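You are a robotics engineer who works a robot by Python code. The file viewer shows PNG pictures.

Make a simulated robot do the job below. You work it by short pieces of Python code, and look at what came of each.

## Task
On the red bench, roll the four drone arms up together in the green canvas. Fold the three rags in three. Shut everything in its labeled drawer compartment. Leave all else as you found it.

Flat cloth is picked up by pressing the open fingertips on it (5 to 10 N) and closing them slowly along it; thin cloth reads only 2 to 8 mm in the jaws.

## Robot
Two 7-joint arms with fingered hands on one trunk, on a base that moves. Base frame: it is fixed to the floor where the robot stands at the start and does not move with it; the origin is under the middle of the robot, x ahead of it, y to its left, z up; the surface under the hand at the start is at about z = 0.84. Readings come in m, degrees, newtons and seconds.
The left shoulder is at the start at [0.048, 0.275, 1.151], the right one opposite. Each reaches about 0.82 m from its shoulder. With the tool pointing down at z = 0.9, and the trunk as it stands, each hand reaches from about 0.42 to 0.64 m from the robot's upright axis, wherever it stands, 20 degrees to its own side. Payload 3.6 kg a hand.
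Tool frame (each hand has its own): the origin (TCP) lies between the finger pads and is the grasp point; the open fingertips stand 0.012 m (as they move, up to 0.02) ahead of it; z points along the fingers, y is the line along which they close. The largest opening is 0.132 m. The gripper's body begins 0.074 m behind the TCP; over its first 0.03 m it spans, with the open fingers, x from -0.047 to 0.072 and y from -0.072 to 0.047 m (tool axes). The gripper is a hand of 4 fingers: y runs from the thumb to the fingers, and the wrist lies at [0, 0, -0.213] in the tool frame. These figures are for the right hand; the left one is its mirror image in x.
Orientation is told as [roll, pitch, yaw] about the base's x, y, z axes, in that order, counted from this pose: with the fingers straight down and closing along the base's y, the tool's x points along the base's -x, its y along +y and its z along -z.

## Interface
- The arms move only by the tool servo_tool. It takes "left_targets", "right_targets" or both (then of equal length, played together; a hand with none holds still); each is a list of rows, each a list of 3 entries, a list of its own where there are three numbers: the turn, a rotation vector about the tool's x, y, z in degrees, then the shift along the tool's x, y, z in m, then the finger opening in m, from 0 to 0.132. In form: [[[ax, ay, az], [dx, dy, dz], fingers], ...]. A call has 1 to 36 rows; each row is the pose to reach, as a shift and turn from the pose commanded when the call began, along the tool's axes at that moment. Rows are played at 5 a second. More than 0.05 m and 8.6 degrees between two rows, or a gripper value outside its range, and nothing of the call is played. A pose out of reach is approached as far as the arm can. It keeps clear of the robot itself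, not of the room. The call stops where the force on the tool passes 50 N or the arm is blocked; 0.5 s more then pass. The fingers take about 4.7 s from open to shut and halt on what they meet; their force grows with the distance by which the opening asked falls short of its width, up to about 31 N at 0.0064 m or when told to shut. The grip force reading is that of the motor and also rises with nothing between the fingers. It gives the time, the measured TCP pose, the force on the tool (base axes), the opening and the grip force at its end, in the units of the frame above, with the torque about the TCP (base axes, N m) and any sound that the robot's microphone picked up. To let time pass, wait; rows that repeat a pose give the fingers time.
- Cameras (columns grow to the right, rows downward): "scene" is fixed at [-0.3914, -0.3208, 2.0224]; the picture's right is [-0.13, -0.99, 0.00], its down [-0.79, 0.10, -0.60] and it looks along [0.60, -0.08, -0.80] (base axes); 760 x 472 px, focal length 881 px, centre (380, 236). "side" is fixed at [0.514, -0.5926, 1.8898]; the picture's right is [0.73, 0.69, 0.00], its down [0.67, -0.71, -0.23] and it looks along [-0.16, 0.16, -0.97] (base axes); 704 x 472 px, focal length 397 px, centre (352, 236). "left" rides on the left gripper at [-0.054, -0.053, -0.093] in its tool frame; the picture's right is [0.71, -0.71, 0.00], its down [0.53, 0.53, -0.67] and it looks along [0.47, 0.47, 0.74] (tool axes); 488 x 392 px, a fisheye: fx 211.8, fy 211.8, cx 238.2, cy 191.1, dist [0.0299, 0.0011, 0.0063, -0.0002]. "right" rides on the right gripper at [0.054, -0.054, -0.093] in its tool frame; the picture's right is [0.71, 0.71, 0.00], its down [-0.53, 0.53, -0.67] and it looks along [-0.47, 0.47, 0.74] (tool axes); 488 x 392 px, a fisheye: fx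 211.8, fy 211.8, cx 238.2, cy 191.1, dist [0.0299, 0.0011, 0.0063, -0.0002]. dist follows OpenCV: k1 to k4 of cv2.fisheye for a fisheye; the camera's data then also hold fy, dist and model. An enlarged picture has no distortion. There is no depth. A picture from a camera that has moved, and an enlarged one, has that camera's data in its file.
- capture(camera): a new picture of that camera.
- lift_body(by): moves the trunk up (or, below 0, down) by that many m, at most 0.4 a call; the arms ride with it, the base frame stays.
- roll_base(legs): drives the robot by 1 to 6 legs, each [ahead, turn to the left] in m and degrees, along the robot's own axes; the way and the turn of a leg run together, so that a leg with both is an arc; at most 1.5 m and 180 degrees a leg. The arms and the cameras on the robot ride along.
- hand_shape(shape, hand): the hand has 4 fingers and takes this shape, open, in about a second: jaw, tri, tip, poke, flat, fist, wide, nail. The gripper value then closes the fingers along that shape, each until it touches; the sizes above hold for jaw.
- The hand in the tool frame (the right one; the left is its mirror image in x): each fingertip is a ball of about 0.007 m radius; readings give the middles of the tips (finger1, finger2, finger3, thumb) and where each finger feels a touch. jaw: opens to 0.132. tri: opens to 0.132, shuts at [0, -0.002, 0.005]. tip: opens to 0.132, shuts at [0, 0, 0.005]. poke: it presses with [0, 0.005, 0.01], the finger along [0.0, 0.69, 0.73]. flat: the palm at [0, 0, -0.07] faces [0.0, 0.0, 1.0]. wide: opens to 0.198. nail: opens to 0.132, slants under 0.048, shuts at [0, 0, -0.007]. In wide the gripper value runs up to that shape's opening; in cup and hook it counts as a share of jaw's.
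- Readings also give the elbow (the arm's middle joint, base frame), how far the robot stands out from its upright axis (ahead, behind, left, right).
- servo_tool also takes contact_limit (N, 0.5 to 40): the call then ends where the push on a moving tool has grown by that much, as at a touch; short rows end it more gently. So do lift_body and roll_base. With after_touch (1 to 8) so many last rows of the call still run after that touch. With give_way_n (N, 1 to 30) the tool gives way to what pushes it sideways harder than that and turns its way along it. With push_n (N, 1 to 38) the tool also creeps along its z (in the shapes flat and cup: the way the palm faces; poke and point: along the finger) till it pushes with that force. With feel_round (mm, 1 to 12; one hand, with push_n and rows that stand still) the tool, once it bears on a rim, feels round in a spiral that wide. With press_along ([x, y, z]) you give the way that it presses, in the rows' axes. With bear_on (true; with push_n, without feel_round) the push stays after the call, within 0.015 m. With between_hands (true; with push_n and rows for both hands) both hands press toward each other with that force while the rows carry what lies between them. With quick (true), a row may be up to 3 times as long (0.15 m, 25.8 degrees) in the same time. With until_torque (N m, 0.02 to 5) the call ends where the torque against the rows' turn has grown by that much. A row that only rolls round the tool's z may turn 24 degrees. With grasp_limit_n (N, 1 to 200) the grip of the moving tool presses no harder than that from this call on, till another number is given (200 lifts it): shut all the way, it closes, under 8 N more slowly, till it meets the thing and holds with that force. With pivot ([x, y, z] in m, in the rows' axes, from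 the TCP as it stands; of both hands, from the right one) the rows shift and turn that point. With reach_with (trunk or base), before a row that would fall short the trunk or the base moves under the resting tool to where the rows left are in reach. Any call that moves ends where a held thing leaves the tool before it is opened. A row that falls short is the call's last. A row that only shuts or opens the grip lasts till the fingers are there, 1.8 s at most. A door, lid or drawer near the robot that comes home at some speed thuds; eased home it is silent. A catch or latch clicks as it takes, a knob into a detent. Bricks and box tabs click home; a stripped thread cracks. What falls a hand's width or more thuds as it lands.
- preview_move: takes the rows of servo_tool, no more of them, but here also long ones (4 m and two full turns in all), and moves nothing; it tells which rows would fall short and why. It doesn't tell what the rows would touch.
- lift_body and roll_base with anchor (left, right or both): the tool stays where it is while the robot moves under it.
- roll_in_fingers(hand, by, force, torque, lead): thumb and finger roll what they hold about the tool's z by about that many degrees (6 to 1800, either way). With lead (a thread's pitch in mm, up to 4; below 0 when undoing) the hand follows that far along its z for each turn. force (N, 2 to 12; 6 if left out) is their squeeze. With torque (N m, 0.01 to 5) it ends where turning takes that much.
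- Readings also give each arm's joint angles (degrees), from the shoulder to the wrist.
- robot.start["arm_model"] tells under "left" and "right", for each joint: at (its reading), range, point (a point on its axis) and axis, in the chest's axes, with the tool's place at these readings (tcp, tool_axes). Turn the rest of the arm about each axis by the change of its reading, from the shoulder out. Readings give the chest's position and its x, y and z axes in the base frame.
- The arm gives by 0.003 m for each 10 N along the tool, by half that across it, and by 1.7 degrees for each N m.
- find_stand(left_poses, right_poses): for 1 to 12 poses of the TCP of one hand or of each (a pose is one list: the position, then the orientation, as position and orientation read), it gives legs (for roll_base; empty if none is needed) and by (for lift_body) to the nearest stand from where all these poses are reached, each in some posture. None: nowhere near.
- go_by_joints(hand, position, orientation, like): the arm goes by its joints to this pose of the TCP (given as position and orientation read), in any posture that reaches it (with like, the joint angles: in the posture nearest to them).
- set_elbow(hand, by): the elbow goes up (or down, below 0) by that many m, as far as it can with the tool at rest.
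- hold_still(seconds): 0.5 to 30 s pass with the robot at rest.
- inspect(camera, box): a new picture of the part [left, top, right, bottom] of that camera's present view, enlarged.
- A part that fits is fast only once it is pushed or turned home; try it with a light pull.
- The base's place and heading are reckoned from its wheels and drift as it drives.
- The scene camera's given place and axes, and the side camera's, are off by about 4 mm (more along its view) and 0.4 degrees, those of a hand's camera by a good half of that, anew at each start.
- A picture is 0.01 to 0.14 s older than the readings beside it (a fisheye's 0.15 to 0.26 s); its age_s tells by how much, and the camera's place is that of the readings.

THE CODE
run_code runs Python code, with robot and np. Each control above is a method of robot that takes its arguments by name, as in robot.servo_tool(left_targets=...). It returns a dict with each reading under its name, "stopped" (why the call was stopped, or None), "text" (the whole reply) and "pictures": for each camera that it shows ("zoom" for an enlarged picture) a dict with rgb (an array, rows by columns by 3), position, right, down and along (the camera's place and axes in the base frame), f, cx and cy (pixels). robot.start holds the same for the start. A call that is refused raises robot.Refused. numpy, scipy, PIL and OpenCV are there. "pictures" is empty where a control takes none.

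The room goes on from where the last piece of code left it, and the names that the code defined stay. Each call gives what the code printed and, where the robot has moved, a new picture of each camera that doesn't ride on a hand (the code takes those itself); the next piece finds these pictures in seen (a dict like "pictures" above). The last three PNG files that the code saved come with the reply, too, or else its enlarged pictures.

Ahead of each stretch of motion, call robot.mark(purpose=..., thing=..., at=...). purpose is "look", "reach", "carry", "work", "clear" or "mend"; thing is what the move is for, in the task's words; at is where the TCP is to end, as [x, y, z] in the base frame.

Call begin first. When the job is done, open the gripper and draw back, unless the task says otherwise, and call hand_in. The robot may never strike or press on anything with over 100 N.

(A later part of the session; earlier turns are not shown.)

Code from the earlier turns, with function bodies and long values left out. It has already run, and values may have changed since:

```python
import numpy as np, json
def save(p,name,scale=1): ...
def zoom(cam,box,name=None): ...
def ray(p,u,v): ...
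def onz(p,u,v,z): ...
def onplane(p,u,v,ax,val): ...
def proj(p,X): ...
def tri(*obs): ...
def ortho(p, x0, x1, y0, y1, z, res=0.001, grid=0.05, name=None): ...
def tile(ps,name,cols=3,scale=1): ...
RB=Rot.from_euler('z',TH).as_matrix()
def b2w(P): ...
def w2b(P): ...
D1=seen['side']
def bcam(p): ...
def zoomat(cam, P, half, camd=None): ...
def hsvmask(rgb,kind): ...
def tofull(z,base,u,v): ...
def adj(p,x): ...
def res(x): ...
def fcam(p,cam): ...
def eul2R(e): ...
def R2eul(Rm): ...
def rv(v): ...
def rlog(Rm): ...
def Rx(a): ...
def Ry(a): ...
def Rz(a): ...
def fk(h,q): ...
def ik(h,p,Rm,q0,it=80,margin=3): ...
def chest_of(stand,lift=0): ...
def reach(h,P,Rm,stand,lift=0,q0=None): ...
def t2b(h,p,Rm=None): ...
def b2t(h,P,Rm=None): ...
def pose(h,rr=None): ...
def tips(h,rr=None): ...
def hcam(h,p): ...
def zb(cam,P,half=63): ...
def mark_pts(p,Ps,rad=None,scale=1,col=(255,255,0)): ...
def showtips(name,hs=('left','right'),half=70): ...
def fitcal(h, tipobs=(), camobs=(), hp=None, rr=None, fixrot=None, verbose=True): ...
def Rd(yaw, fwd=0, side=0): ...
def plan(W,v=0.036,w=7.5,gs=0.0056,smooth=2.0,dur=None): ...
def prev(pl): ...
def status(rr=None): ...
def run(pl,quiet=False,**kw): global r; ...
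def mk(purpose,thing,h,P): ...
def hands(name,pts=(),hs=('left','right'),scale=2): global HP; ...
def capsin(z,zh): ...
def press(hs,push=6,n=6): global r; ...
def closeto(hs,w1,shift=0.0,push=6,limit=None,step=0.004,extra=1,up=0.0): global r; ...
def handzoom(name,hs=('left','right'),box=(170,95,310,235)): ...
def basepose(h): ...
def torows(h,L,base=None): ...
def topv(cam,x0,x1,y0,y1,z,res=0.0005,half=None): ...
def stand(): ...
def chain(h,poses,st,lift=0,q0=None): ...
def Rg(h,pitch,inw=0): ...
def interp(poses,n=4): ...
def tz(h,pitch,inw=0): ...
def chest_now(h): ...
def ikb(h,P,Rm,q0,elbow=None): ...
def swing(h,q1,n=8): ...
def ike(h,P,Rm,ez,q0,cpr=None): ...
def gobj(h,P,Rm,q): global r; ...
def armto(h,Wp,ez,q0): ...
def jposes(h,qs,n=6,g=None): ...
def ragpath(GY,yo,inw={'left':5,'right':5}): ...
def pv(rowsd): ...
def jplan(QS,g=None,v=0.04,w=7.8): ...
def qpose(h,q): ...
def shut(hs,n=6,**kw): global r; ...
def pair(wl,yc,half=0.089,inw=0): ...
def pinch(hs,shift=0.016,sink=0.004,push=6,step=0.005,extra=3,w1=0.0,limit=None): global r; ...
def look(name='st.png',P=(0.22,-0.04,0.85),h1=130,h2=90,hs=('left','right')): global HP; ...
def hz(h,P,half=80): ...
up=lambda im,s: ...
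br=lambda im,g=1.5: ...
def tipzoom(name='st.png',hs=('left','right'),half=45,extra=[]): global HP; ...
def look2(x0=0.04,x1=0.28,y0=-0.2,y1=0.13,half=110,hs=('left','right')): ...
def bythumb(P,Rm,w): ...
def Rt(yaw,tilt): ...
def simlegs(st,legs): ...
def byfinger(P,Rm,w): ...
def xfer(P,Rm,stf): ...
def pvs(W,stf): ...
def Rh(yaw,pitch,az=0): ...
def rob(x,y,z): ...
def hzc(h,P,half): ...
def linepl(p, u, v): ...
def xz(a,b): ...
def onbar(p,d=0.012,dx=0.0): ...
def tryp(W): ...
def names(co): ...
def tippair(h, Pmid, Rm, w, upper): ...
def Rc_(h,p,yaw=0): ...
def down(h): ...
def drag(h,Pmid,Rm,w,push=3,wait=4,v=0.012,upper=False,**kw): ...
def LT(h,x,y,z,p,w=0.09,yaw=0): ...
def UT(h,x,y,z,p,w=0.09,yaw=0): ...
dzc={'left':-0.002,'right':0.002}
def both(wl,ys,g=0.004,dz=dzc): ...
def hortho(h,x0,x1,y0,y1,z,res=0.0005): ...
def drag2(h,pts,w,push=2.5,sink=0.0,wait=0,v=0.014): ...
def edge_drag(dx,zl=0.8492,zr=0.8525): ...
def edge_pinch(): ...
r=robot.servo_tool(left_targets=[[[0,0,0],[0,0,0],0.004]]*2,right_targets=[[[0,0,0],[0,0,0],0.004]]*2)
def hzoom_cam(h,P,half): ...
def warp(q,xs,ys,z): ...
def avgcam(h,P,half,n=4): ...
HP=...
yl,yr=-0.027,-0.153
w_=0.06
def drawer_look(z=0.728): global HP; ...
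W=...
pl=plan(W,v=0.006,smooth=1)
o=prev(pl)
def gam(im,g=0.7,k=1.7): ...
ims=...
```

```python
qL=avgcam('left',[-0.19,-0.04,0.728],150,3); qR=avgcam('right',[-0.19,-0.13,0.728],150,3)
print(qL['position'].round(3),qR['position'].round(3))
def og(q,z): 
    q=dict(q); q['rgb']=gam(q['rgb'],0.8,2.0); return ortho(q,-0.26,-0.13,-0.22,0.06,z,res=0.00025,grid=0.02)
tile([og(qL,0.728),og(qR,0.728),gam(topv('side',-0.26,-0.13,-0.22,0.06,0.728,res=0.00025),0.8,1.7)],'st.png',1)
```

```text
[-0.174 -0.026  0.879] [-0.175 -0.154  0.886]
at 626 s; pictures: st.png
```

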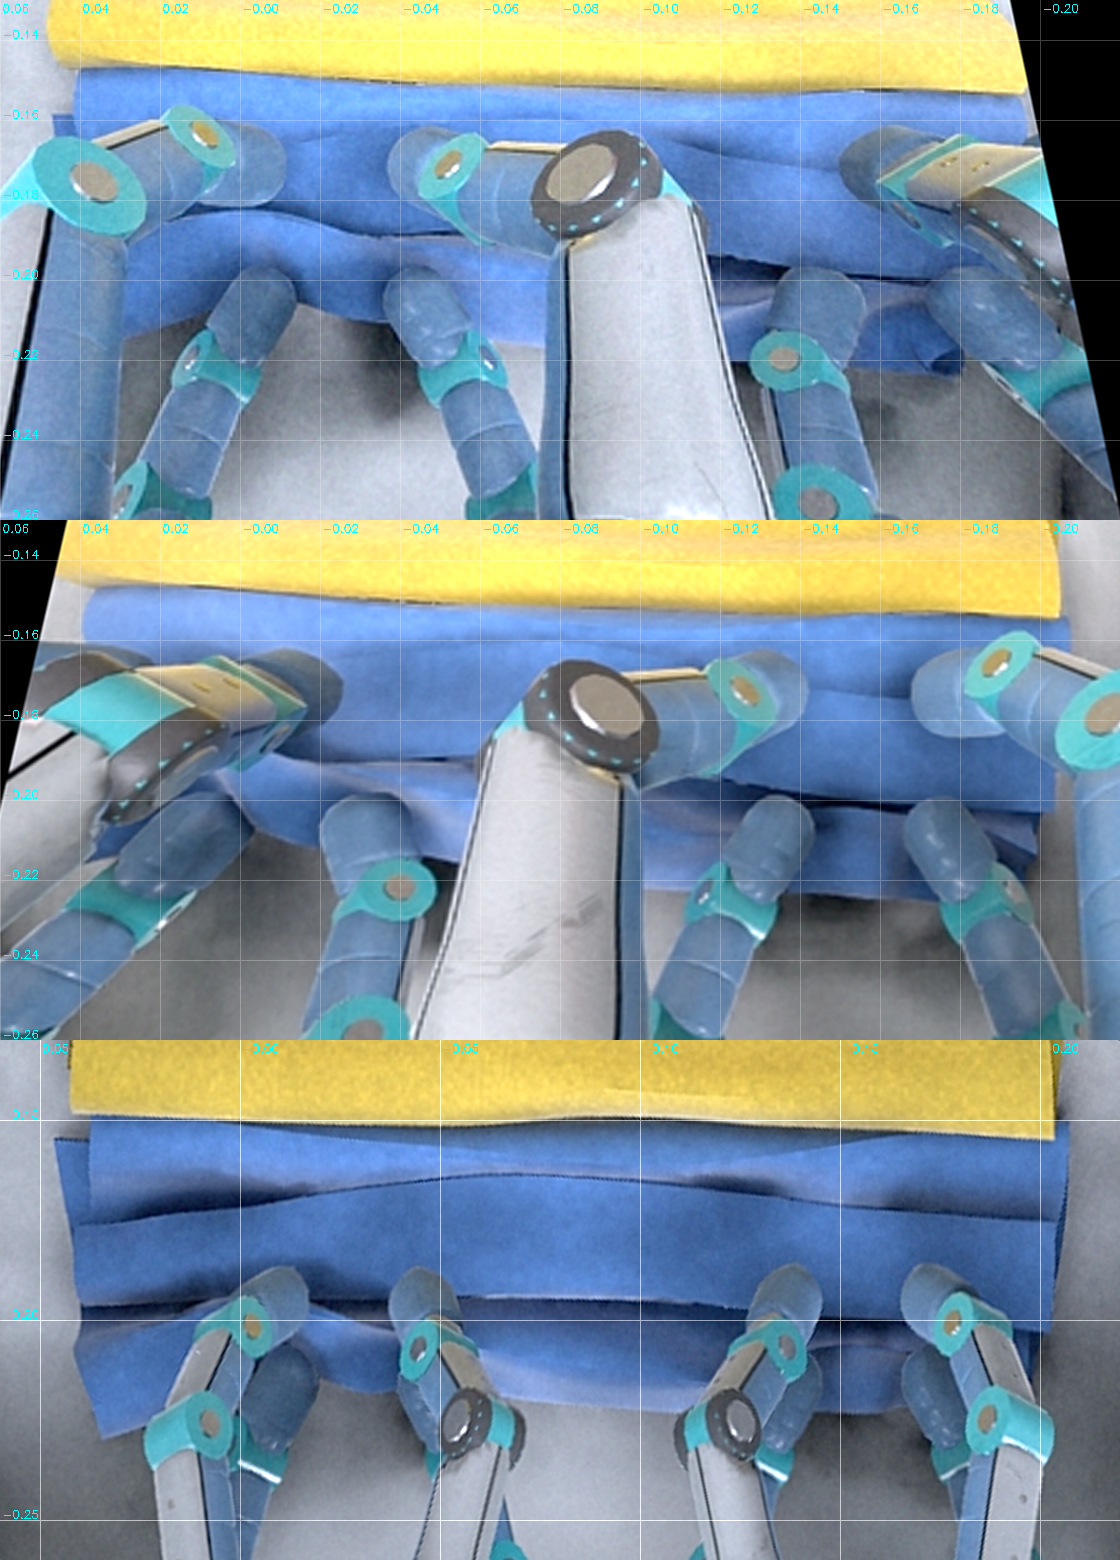

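```python
W={h:[LT(h,-0.205,y,0.742+dzc[h],29,0.038),LT(h,-0.217,y,0.731+dzc[h],25,0.044),LT(h,-0.228,y,0.7268+dzc[h],22,0.048),LT(h,-0.241,y,0.7268+dzc[h],20,0.05)] for h,y in (('left',yl),('right',yr))}
F0={h:np.array(r[h+'_wrist_force'])@RB for h in ('left','right')}
pl=plan(W,v=0.005,smooth=1); o=prev(pl)
if 'every row is in reach' in o['text']:
    mk('mend','blue rag','right',W['right'][-1][0]); run(pl,contact_limit=8)
print(tips('left').round(4),tips('right').round(4),{h:(np.array(r[h+'_wrist_force'])@RB-F0[h]).round(1) for h in F0})
def drawer_look(z=0.728):
    global HP
    HP={h:robot.capture(camera=h)['pictures'][h] for h in ('left','right')}
    tile([gam(up(hz(h,pose(h)[0],135),1.6),0.8,1.9) for h in HP]+[gam(topv('side',-0.30,-0.12,-0.23,0.08,z,res=0.0004),0.8,1.7)],'st.png',2)
drawer_look()
```

```text
10 rows: every row is in reach
left fingertips at the last pose, as now bent (base frame): [[-0.098, -0.341, 0.741], [-0.129, -0.333, 0.73], [-0.136, -0.366, 0.73], [-0.106, -0.373, 0.741]]
right fingertips at the last pose, as now bent (base frame): [[-0.139, -0.493, 0.736], [-0.169, -0.486, 0.725], [-0.162, -0.454, 0.725], [-0.131, -0.46, 0.736]]
t 628.3 stopped None {"left joints allow a turn about the tool's z of": [90.0, -250.0], "right joints allow a turn about the tool's z of": [320.0, -90.0]}
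  left [-0.2209 -0.0262  0.7384] [-14.6 -14.2  46.6] F [-0.2 -0.5 -0.7] w 0.05 gf 0.0 q [65, 12, -107, 99, 36, -74, -105] el [-0.22  0.22  1.08] {"left joints allow a turn about the tool's z of": [90.0, -250.0]}
  right [-0.2221 -0.1533  0.7429] [-14.4  14.1 133.2] F [-0.3 -0.3  0.9] w 0.0496 gf 0.0 q [73, 19, -121, 109, 33, -65, -94] el [-0.2  -0.35  1.13] {"right joints allow a turn about the tool's z of": [320.0, -90.0]}
[[-0.1985 -0.0039  0.7411]
 [-0.2389 -0.0046  0.7249]
 [-0.2393 -0.0484  0.7264]
 [-0.1982 -0.0492  0.7415]] [[-0.2006 -0.1757  0.7456]
 [-0.2412 -0.1754  0.7316]
 [-0.2425 -0.1307  0.7297]
 [-0.1991 -0.1309  0.7453]] {'left': array([ 0.3, -0.2,  0.6]), 'right': array([ 0.2, -0.1,  1.3])}
at 628 s; pictures: scene, side, st.png
```

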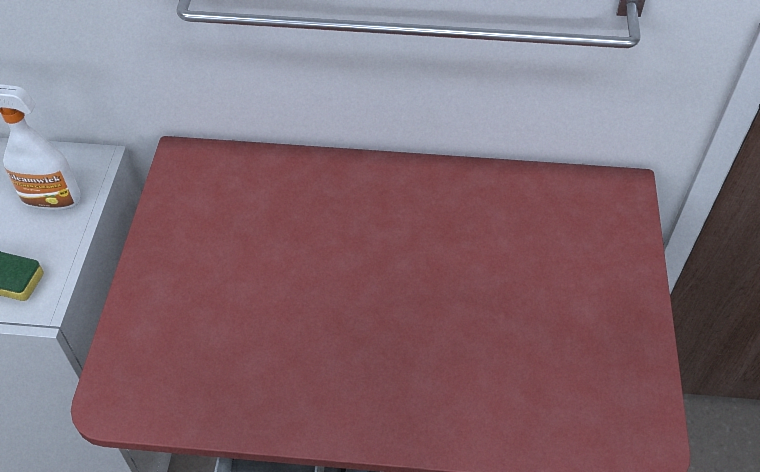

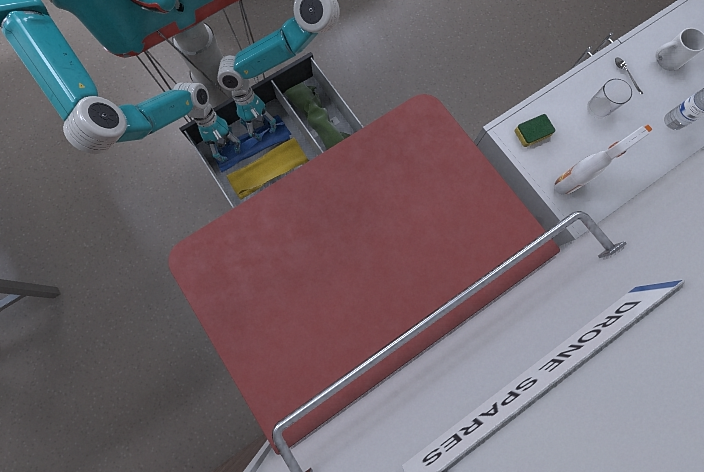

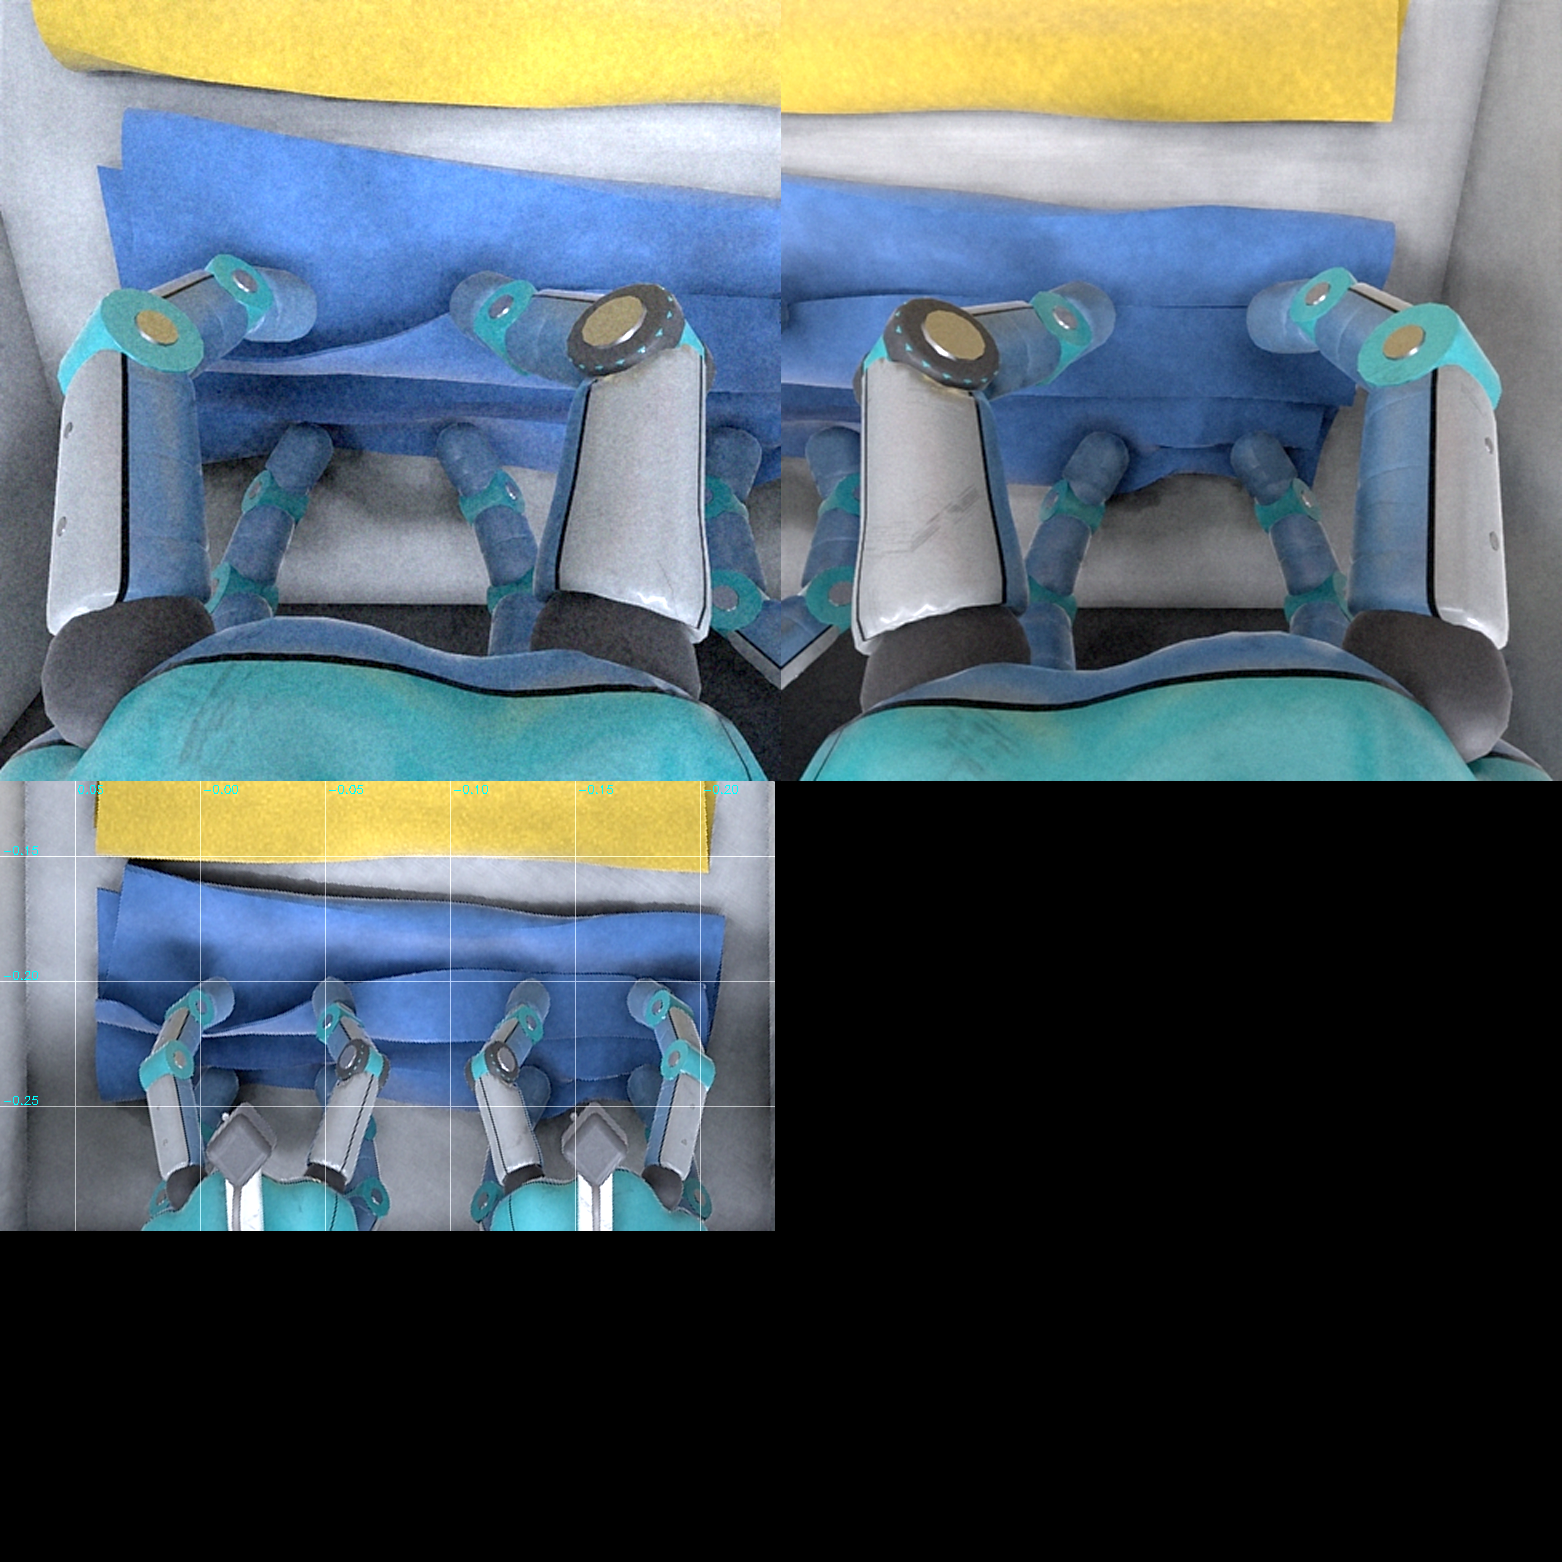

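```python
qL=avgcam('left',[-0.21,-0.04,0.728],150,3); qR=avgcam('right',[-0.21,-0.13,0.728],150,3)
print(qL['position'].round(3),qR['position'].round(3),fcam(D1,'side')['position'].round(3))
def og(q,z,x0=-0.27,x1=-0.14): 
    q=dict(q); q['rgb']=gam(q['rgb'],0.8,2.0); return ortho(q,x0,x1,-0.22,0.06,z,res=0.00025,grid=0.02)
tile([og(qL,0.728),og(qR,0.728),gam(topv('side',-0.27,-0.14,-0.22,0.06,0.728,res=0.00025),0.8,1.7)],'st.png',1)
```

```text
[-0.182 -0.027  0.851] [-0.182 -0.154  0.857] [ 0.448 -0.134  1.89 ]
at 628 s; pictures: st.png
```

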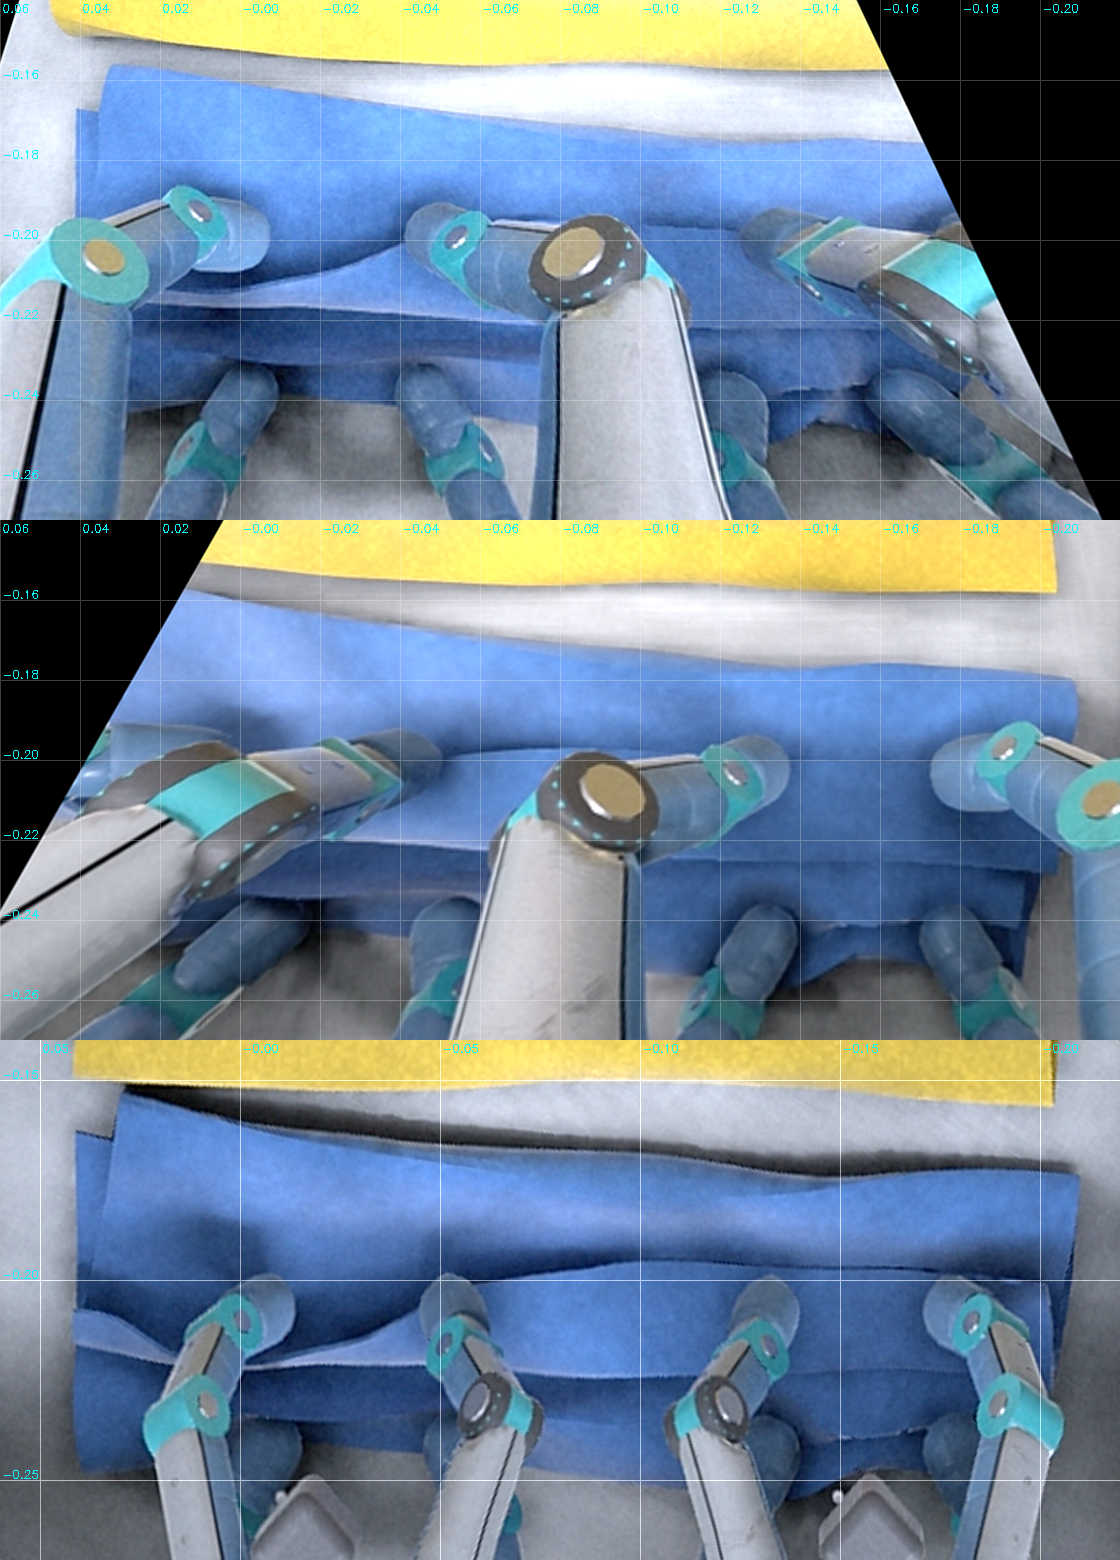

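```python
dzd={'left':-0.0015,'right':0.003}
W={}
for h,y0,y in (('left',-0.027,-0.038),('right',-0.153,-0.153)):
    d=dzd[h]
    W[h]=[UT(h,-0.197,y0,0.748+d,10,0.048),UT(h,-0.190,y,0.746+d,-12,0.04),UT(h,-0.193,y,0.7385+d,-18,0.04),UT(h,-0.215,y,0.7405+d,-20,0.04),UT(h,-0.235,y,0.741+d,-21,0.04),UT(h,-0.250,y,0.738+d,-22,0.04)]
pl=plan(W,v=[0.008,0.008,0.005,0.008,0.008,0.008],smooth=1); o=prev(pl)
if 'every row is in reach' in o['text']:
    mk('mend','blue rag','right',W['right'][-1][0]); run(pl)
print(tips('left').round(4),tips('right').round(4))
drawer_look()
```

```text
14 rows: every row is in reach
left fingertips at the last pose, as now bent (base frame): [[-0.142, -0.337, 0.738], [-0.182, -0.328, 0.754], [-0.192, -0.37, 0.755], [-0.152, -0.381, 0.738]]
right fingertips at the last pose, as now bent (base frame): [[-0.181, -0.488, 0.733], [-0.221, -0.479, 0.75], [-0.211, -0.436, 0.75], [-0.171, -0.445, 0.733]]
t 631.6 stopped None {"left joints allow a turn about the tool's z of": [20.0, -320.0], "right joints allow a turn about the tool's z of": [350.0, -20.0]}
  left [-0.2658 -0.0381  0.7496] [15.9 15.6 47.1] F [0.1 0.8 1. ] w 0.0403 gf 0.1 q [62, 14, -94, 82, 86, -70, -146] el [-0.22  0.22  1.07] {"left joints allow a turn about the tool's z of": [20.0, -320.0]}
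  right [-0.2659 -0.1524  0.7529] [ 16.  -15.2 133.1] F [-0.2 -0.6  0.1] w 0.0389 gf 0.0 q [75, 23, -114, 93, 98, -51, -149] el [-0.2  -0.36  1.15] {"right joints allow a turn about the tool's z of": [350.0, -20.0]}
[[-0.2501 -0.0196  0.7379]
 [-0.2855 -0.0189  0.7521]
 [-0.2856 -0.0575  0.7521]
 [-0.2513 -0.0562  0.7383]] [[-0.2505 -0.1716  0.7409]
 [-0.2855 -0.1721  0.7561]
 [-0.2859 -0.1337  0.7547]
 [-0.2501 -0.1338  0.7397]]
at 632 s; pictures: scene, side, st.png
```

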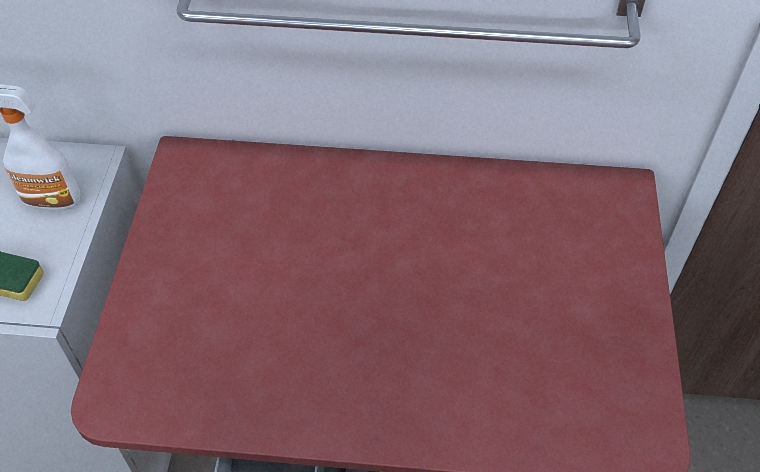

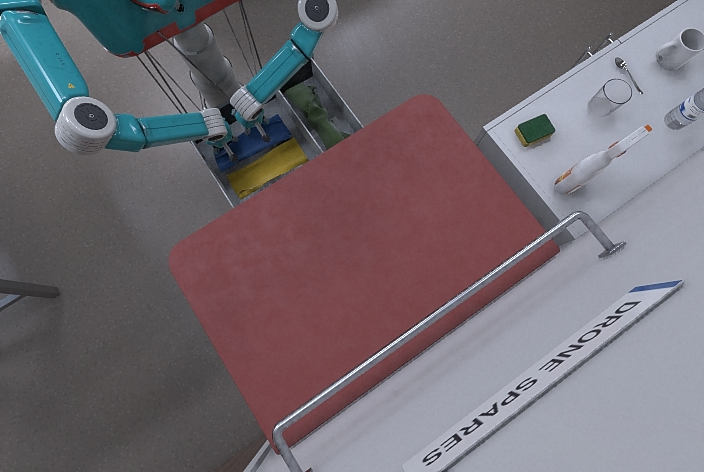

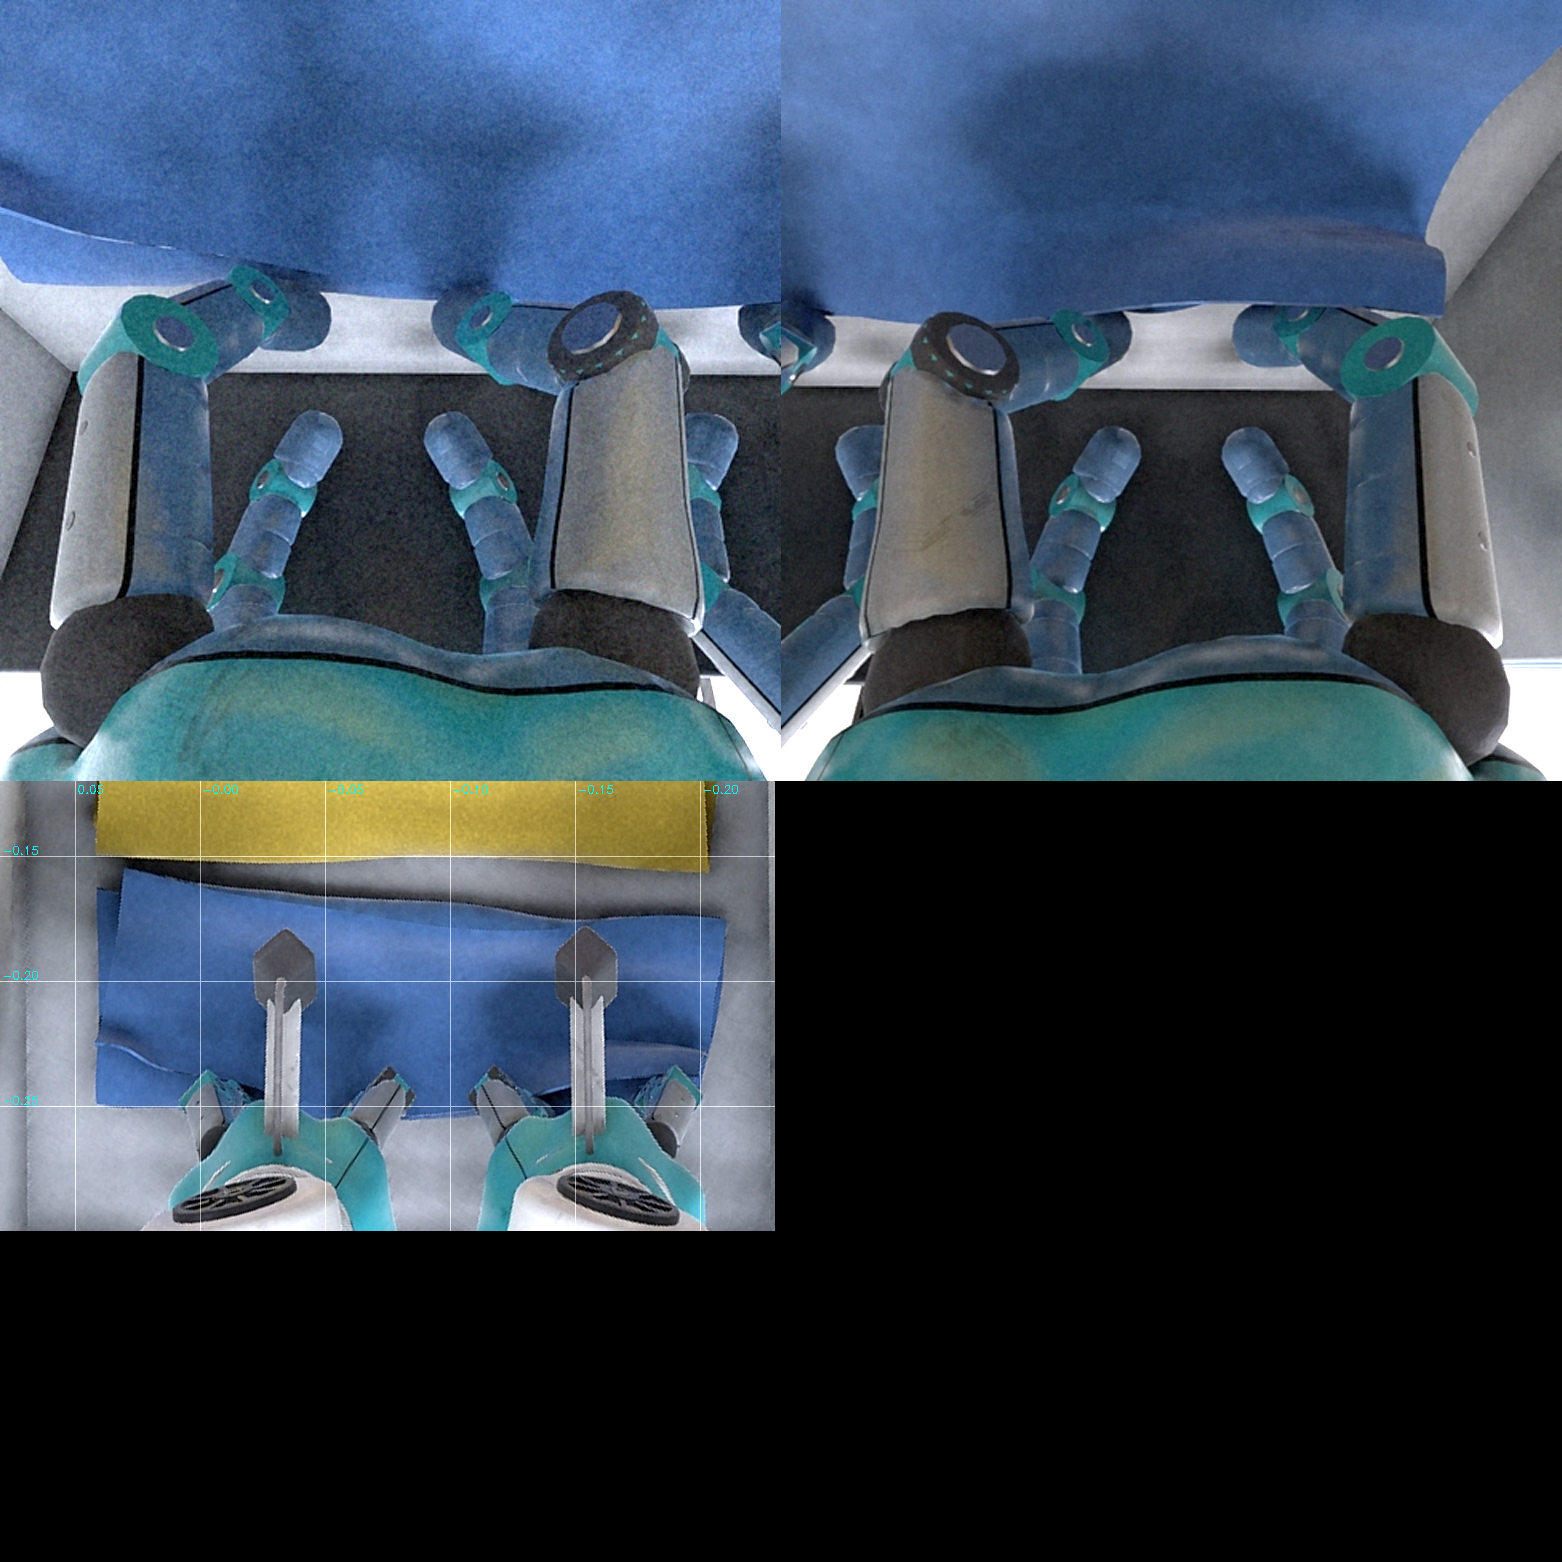

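```python
ims=[gam(up(HP[h]['rgb'],1.6),0.8,1.8) for h in HP]
ims+=[gam(up(hz('right',[-0.24,-0.175,0.735],70),1.5),0.8,2.2),gam(zb('side',[-0.23,-0.16,0.73],20)['rgb'][::-1,::-1],0.8,1.9)]
tile(ims,'st.png',2)
```

```text
at 632 s; pictures: st.png
```

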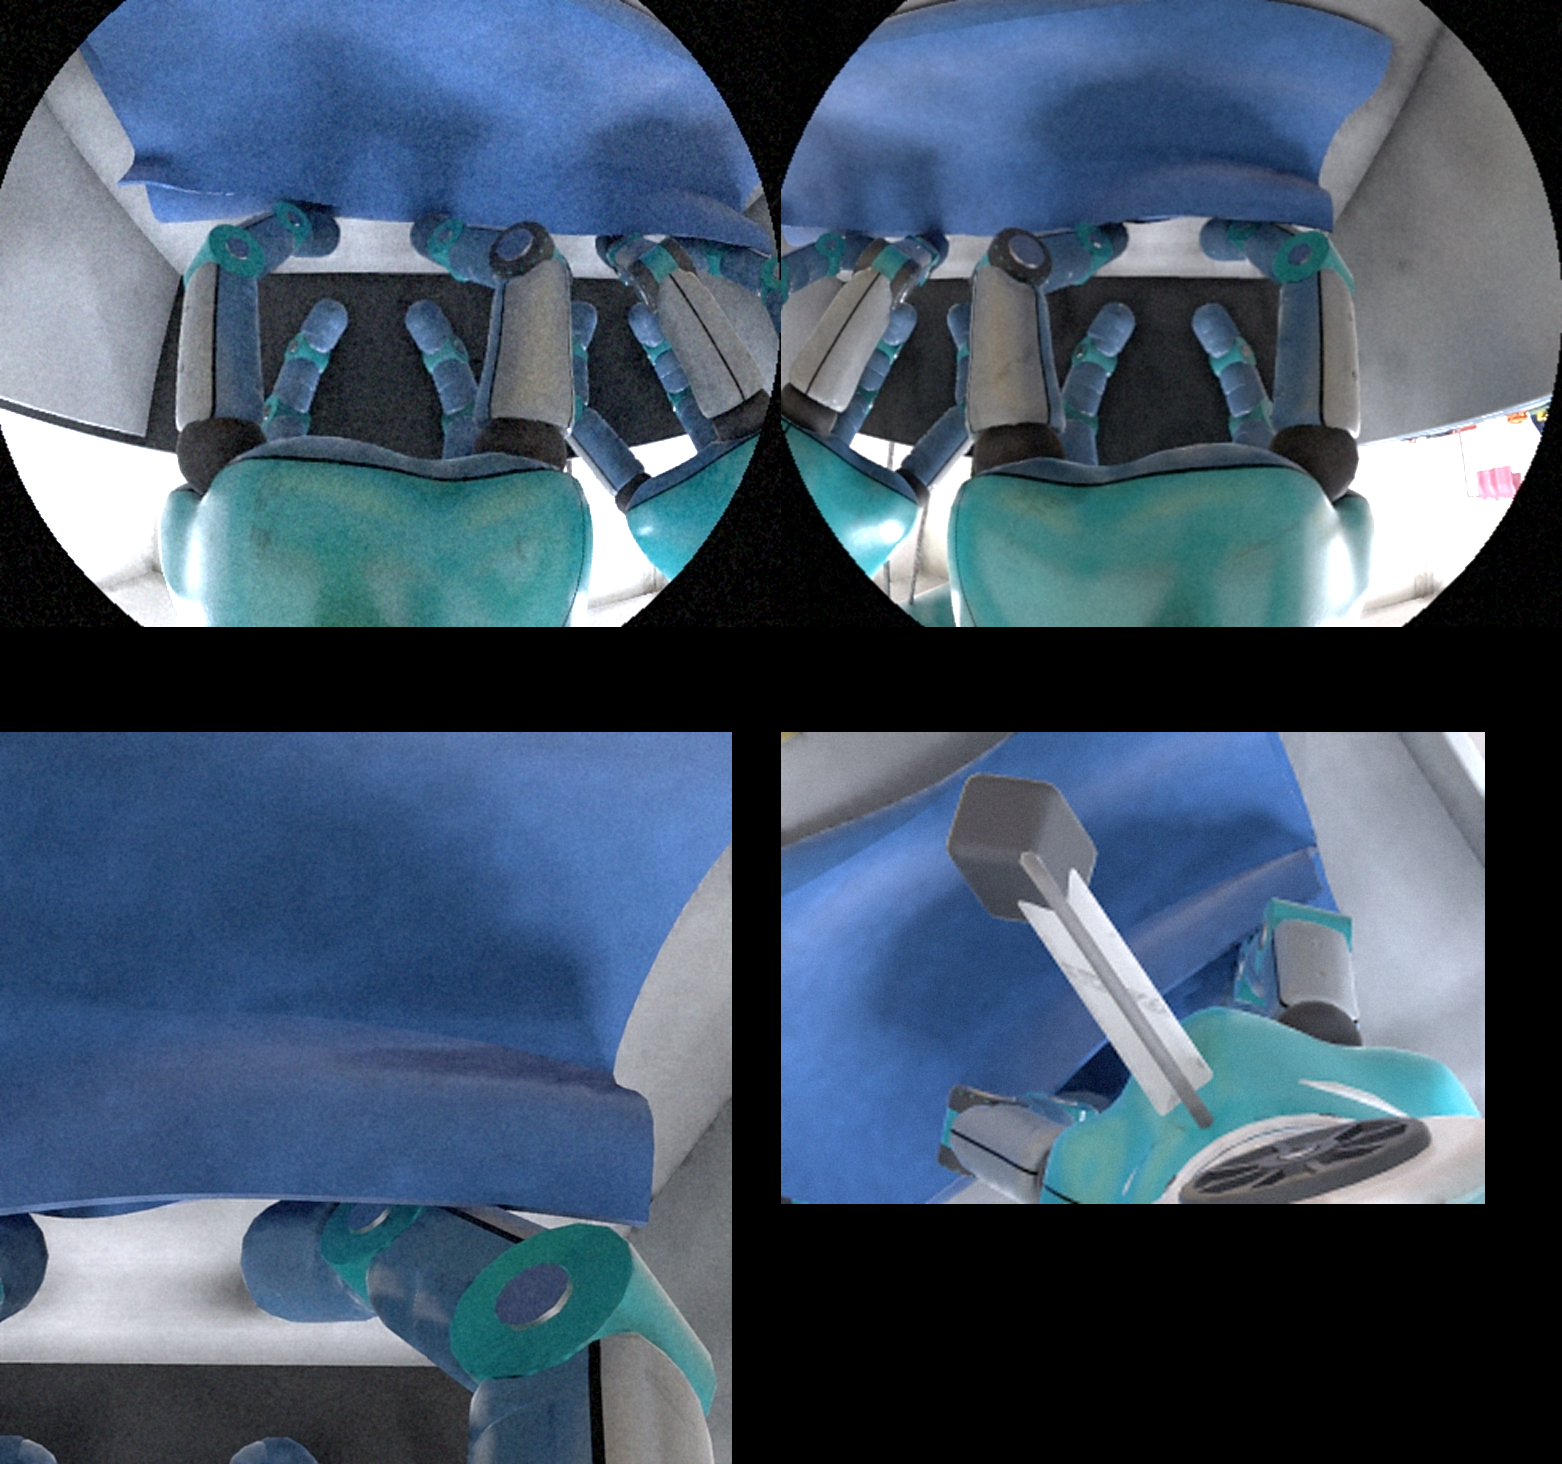

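```python
d=0.003; y=-0.167
W={'right':[UT('right',-0.252,-0.156,0.764+d,-21,0.04),UT('right',-0.214,y,0.764+d,-19,0.04),UT('right',-0.216,y,0.738+d,-19,0.04),UT('right',-0.234,y,0.7335+d,-20,0.04),UT('right',-0.238,y,0.7285+d,-20,0.04),UT('right',-0.238,y,0.7285+d,-20,0.04),UT('right',-0.236,y,0.755+d,-19,0.04),([-0.25,-0.165,0.85],Rc_('right',0),0.05)],
   'left':[UT('left',-0.251,-0.037,0.76,-20,0.04),([-0.262,-0.03,0.80],Rc_('left',-10),0.048),([-0.265,-0.022,0.83],Rc_('left',0),0.056),([-0.27,-0.015,0.842],Rc_('left',6),0.062),([-0.272,-0.012,0.845],Rc_('left',8),0.066),(None,None,None),(None,None,None),([-0.275,-0.01,0.847],Rc_('left',10),0.066)]}
pl=plan(W,v=[0.012,0.015,0.012,0.007,0.003,0.01,0.014,0.03],smooth=1,dur=[0,0,0,0,0,2,0,0]); o=prev(pl)
if 'every row is in reach' in o['text']:
    mk('mend','blue rag','right',W['right'][4][0]); run(pl)
HP={h:robot.capture(camera=h)['pictures'][h] for h in ('left','right')}
tile([gam(up(HP[h]['rgb'],1.6),0.8,1.6) for h in HP]+[gam(topv('side',-0.33,-0.04,-0.25,0.13,0.728),0.8,1.6)],'st.png',2)
```

```text
20 rows: every row is in reach
left fingertips at the last pose, as now bent (base frame): [[-0.144, -0.311, 0.847], [-0.181, -0.302, 0.841], [-0.189, -0.34, 0.84], [-0.153, -0.347, 0.847]]
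right fingertips at the last pose, as now bent (base frame): [[-0.167, -0.502, 0.838], [-0.205, -0.493, 0.838], [-0.196, -0.456, 0.837], [-0.159, -0.465, 0.837]]
t 636.0 stopped None {"left joints allow a turn about the tool's z of": [90.0, -310.0], "right joints allow a turn about the tool's z of": [320.0, -80.0]}
  left [-0.2746 -0.0107  0.8471] [-6.9 -7.3 45.7] F [ 0.1 -0.4 -0.2] w 0.0651 gf 0.0 q [76, 20, -99, 121, 55, -80, -101] el [-0.19  0.23  1.15] {"left joints allow a turn about the tool's z of": [90.0, -310.0]}
  right [-0.2497 -0.1652  0.8504] [  0.   -0.3 135.2] F [-0.5 -0.5  0. ] w 0.0485 gf 0.1 q [92, 30, -116, 122, 68, -51, -110] el [-0.18 -0.38  1.25] {"right joints allow a turn about the tool's z of": [320.0, -80.0]}
at 636 s; pictures: scene, side, st.png
```

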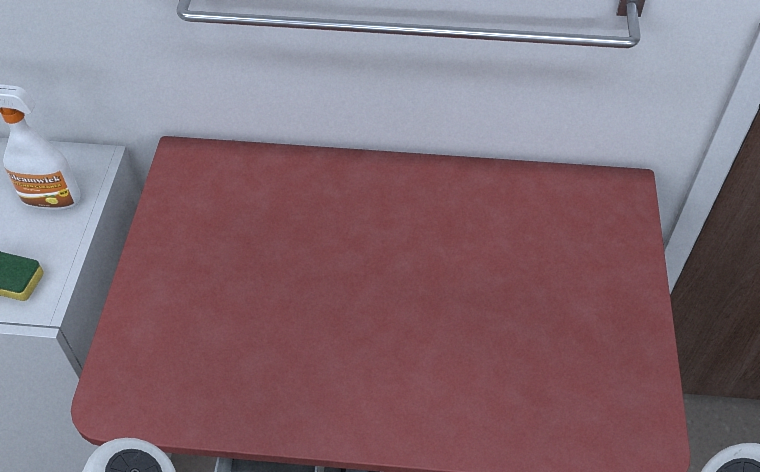

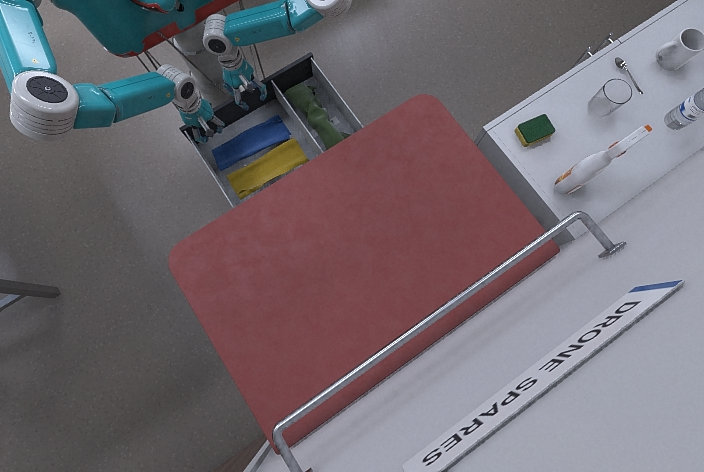

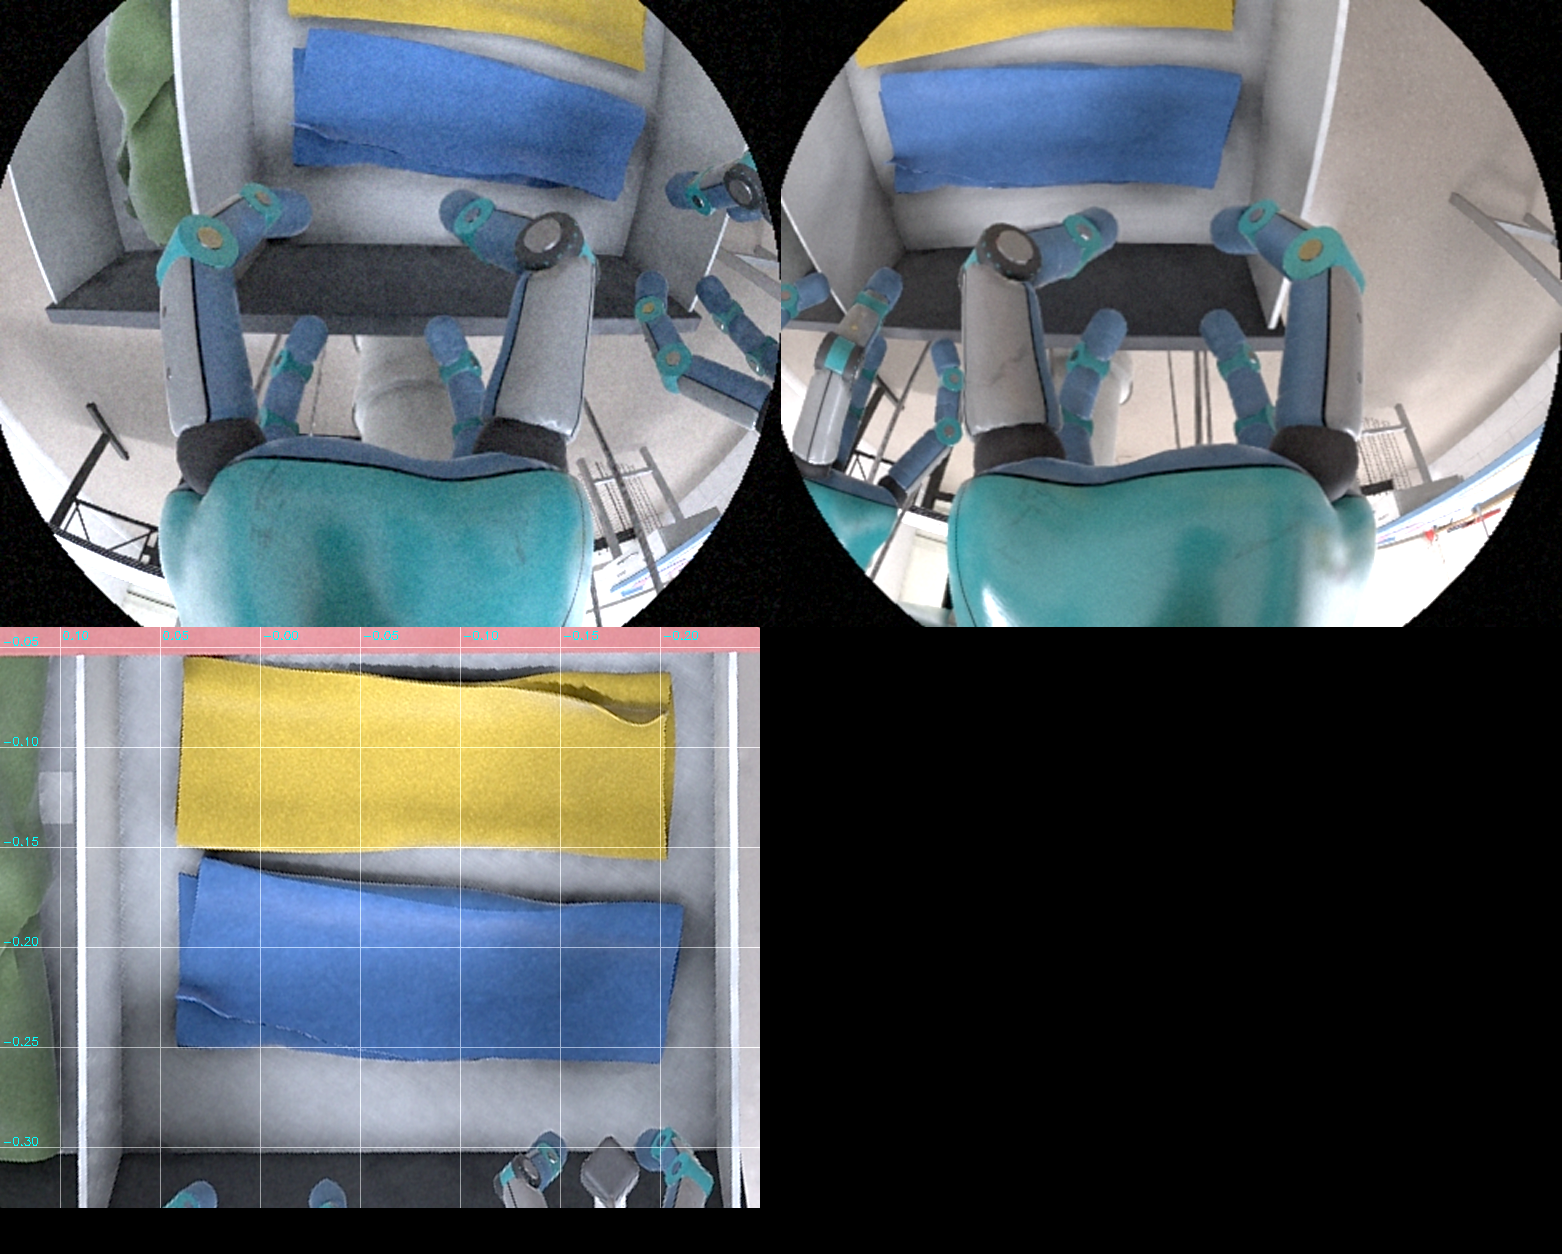

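```python
qL=avgcam('left',[-0.22,-0.08,0.728],115,4)
ims=[og(qL,0.728,-0.28,-0.14), gam(up(avgcam('left',[-0.245,-0.13,0.728],48,4)['rgb'].astype(np.uint8),1.3),0.8,1.9),
     gam(zb('side',[-0.11,-0.19,0.73],22)['rgb'][::-1,::-1],0.8,1.8), gam(topv('side',-0.34,-0.04,0.06,0.24,0.735,res=0.0005),0.8,1.7)]
tile(ims,'st.png',2)
```

```text
at 636 s; pictures: none, as the robot has not moved
```

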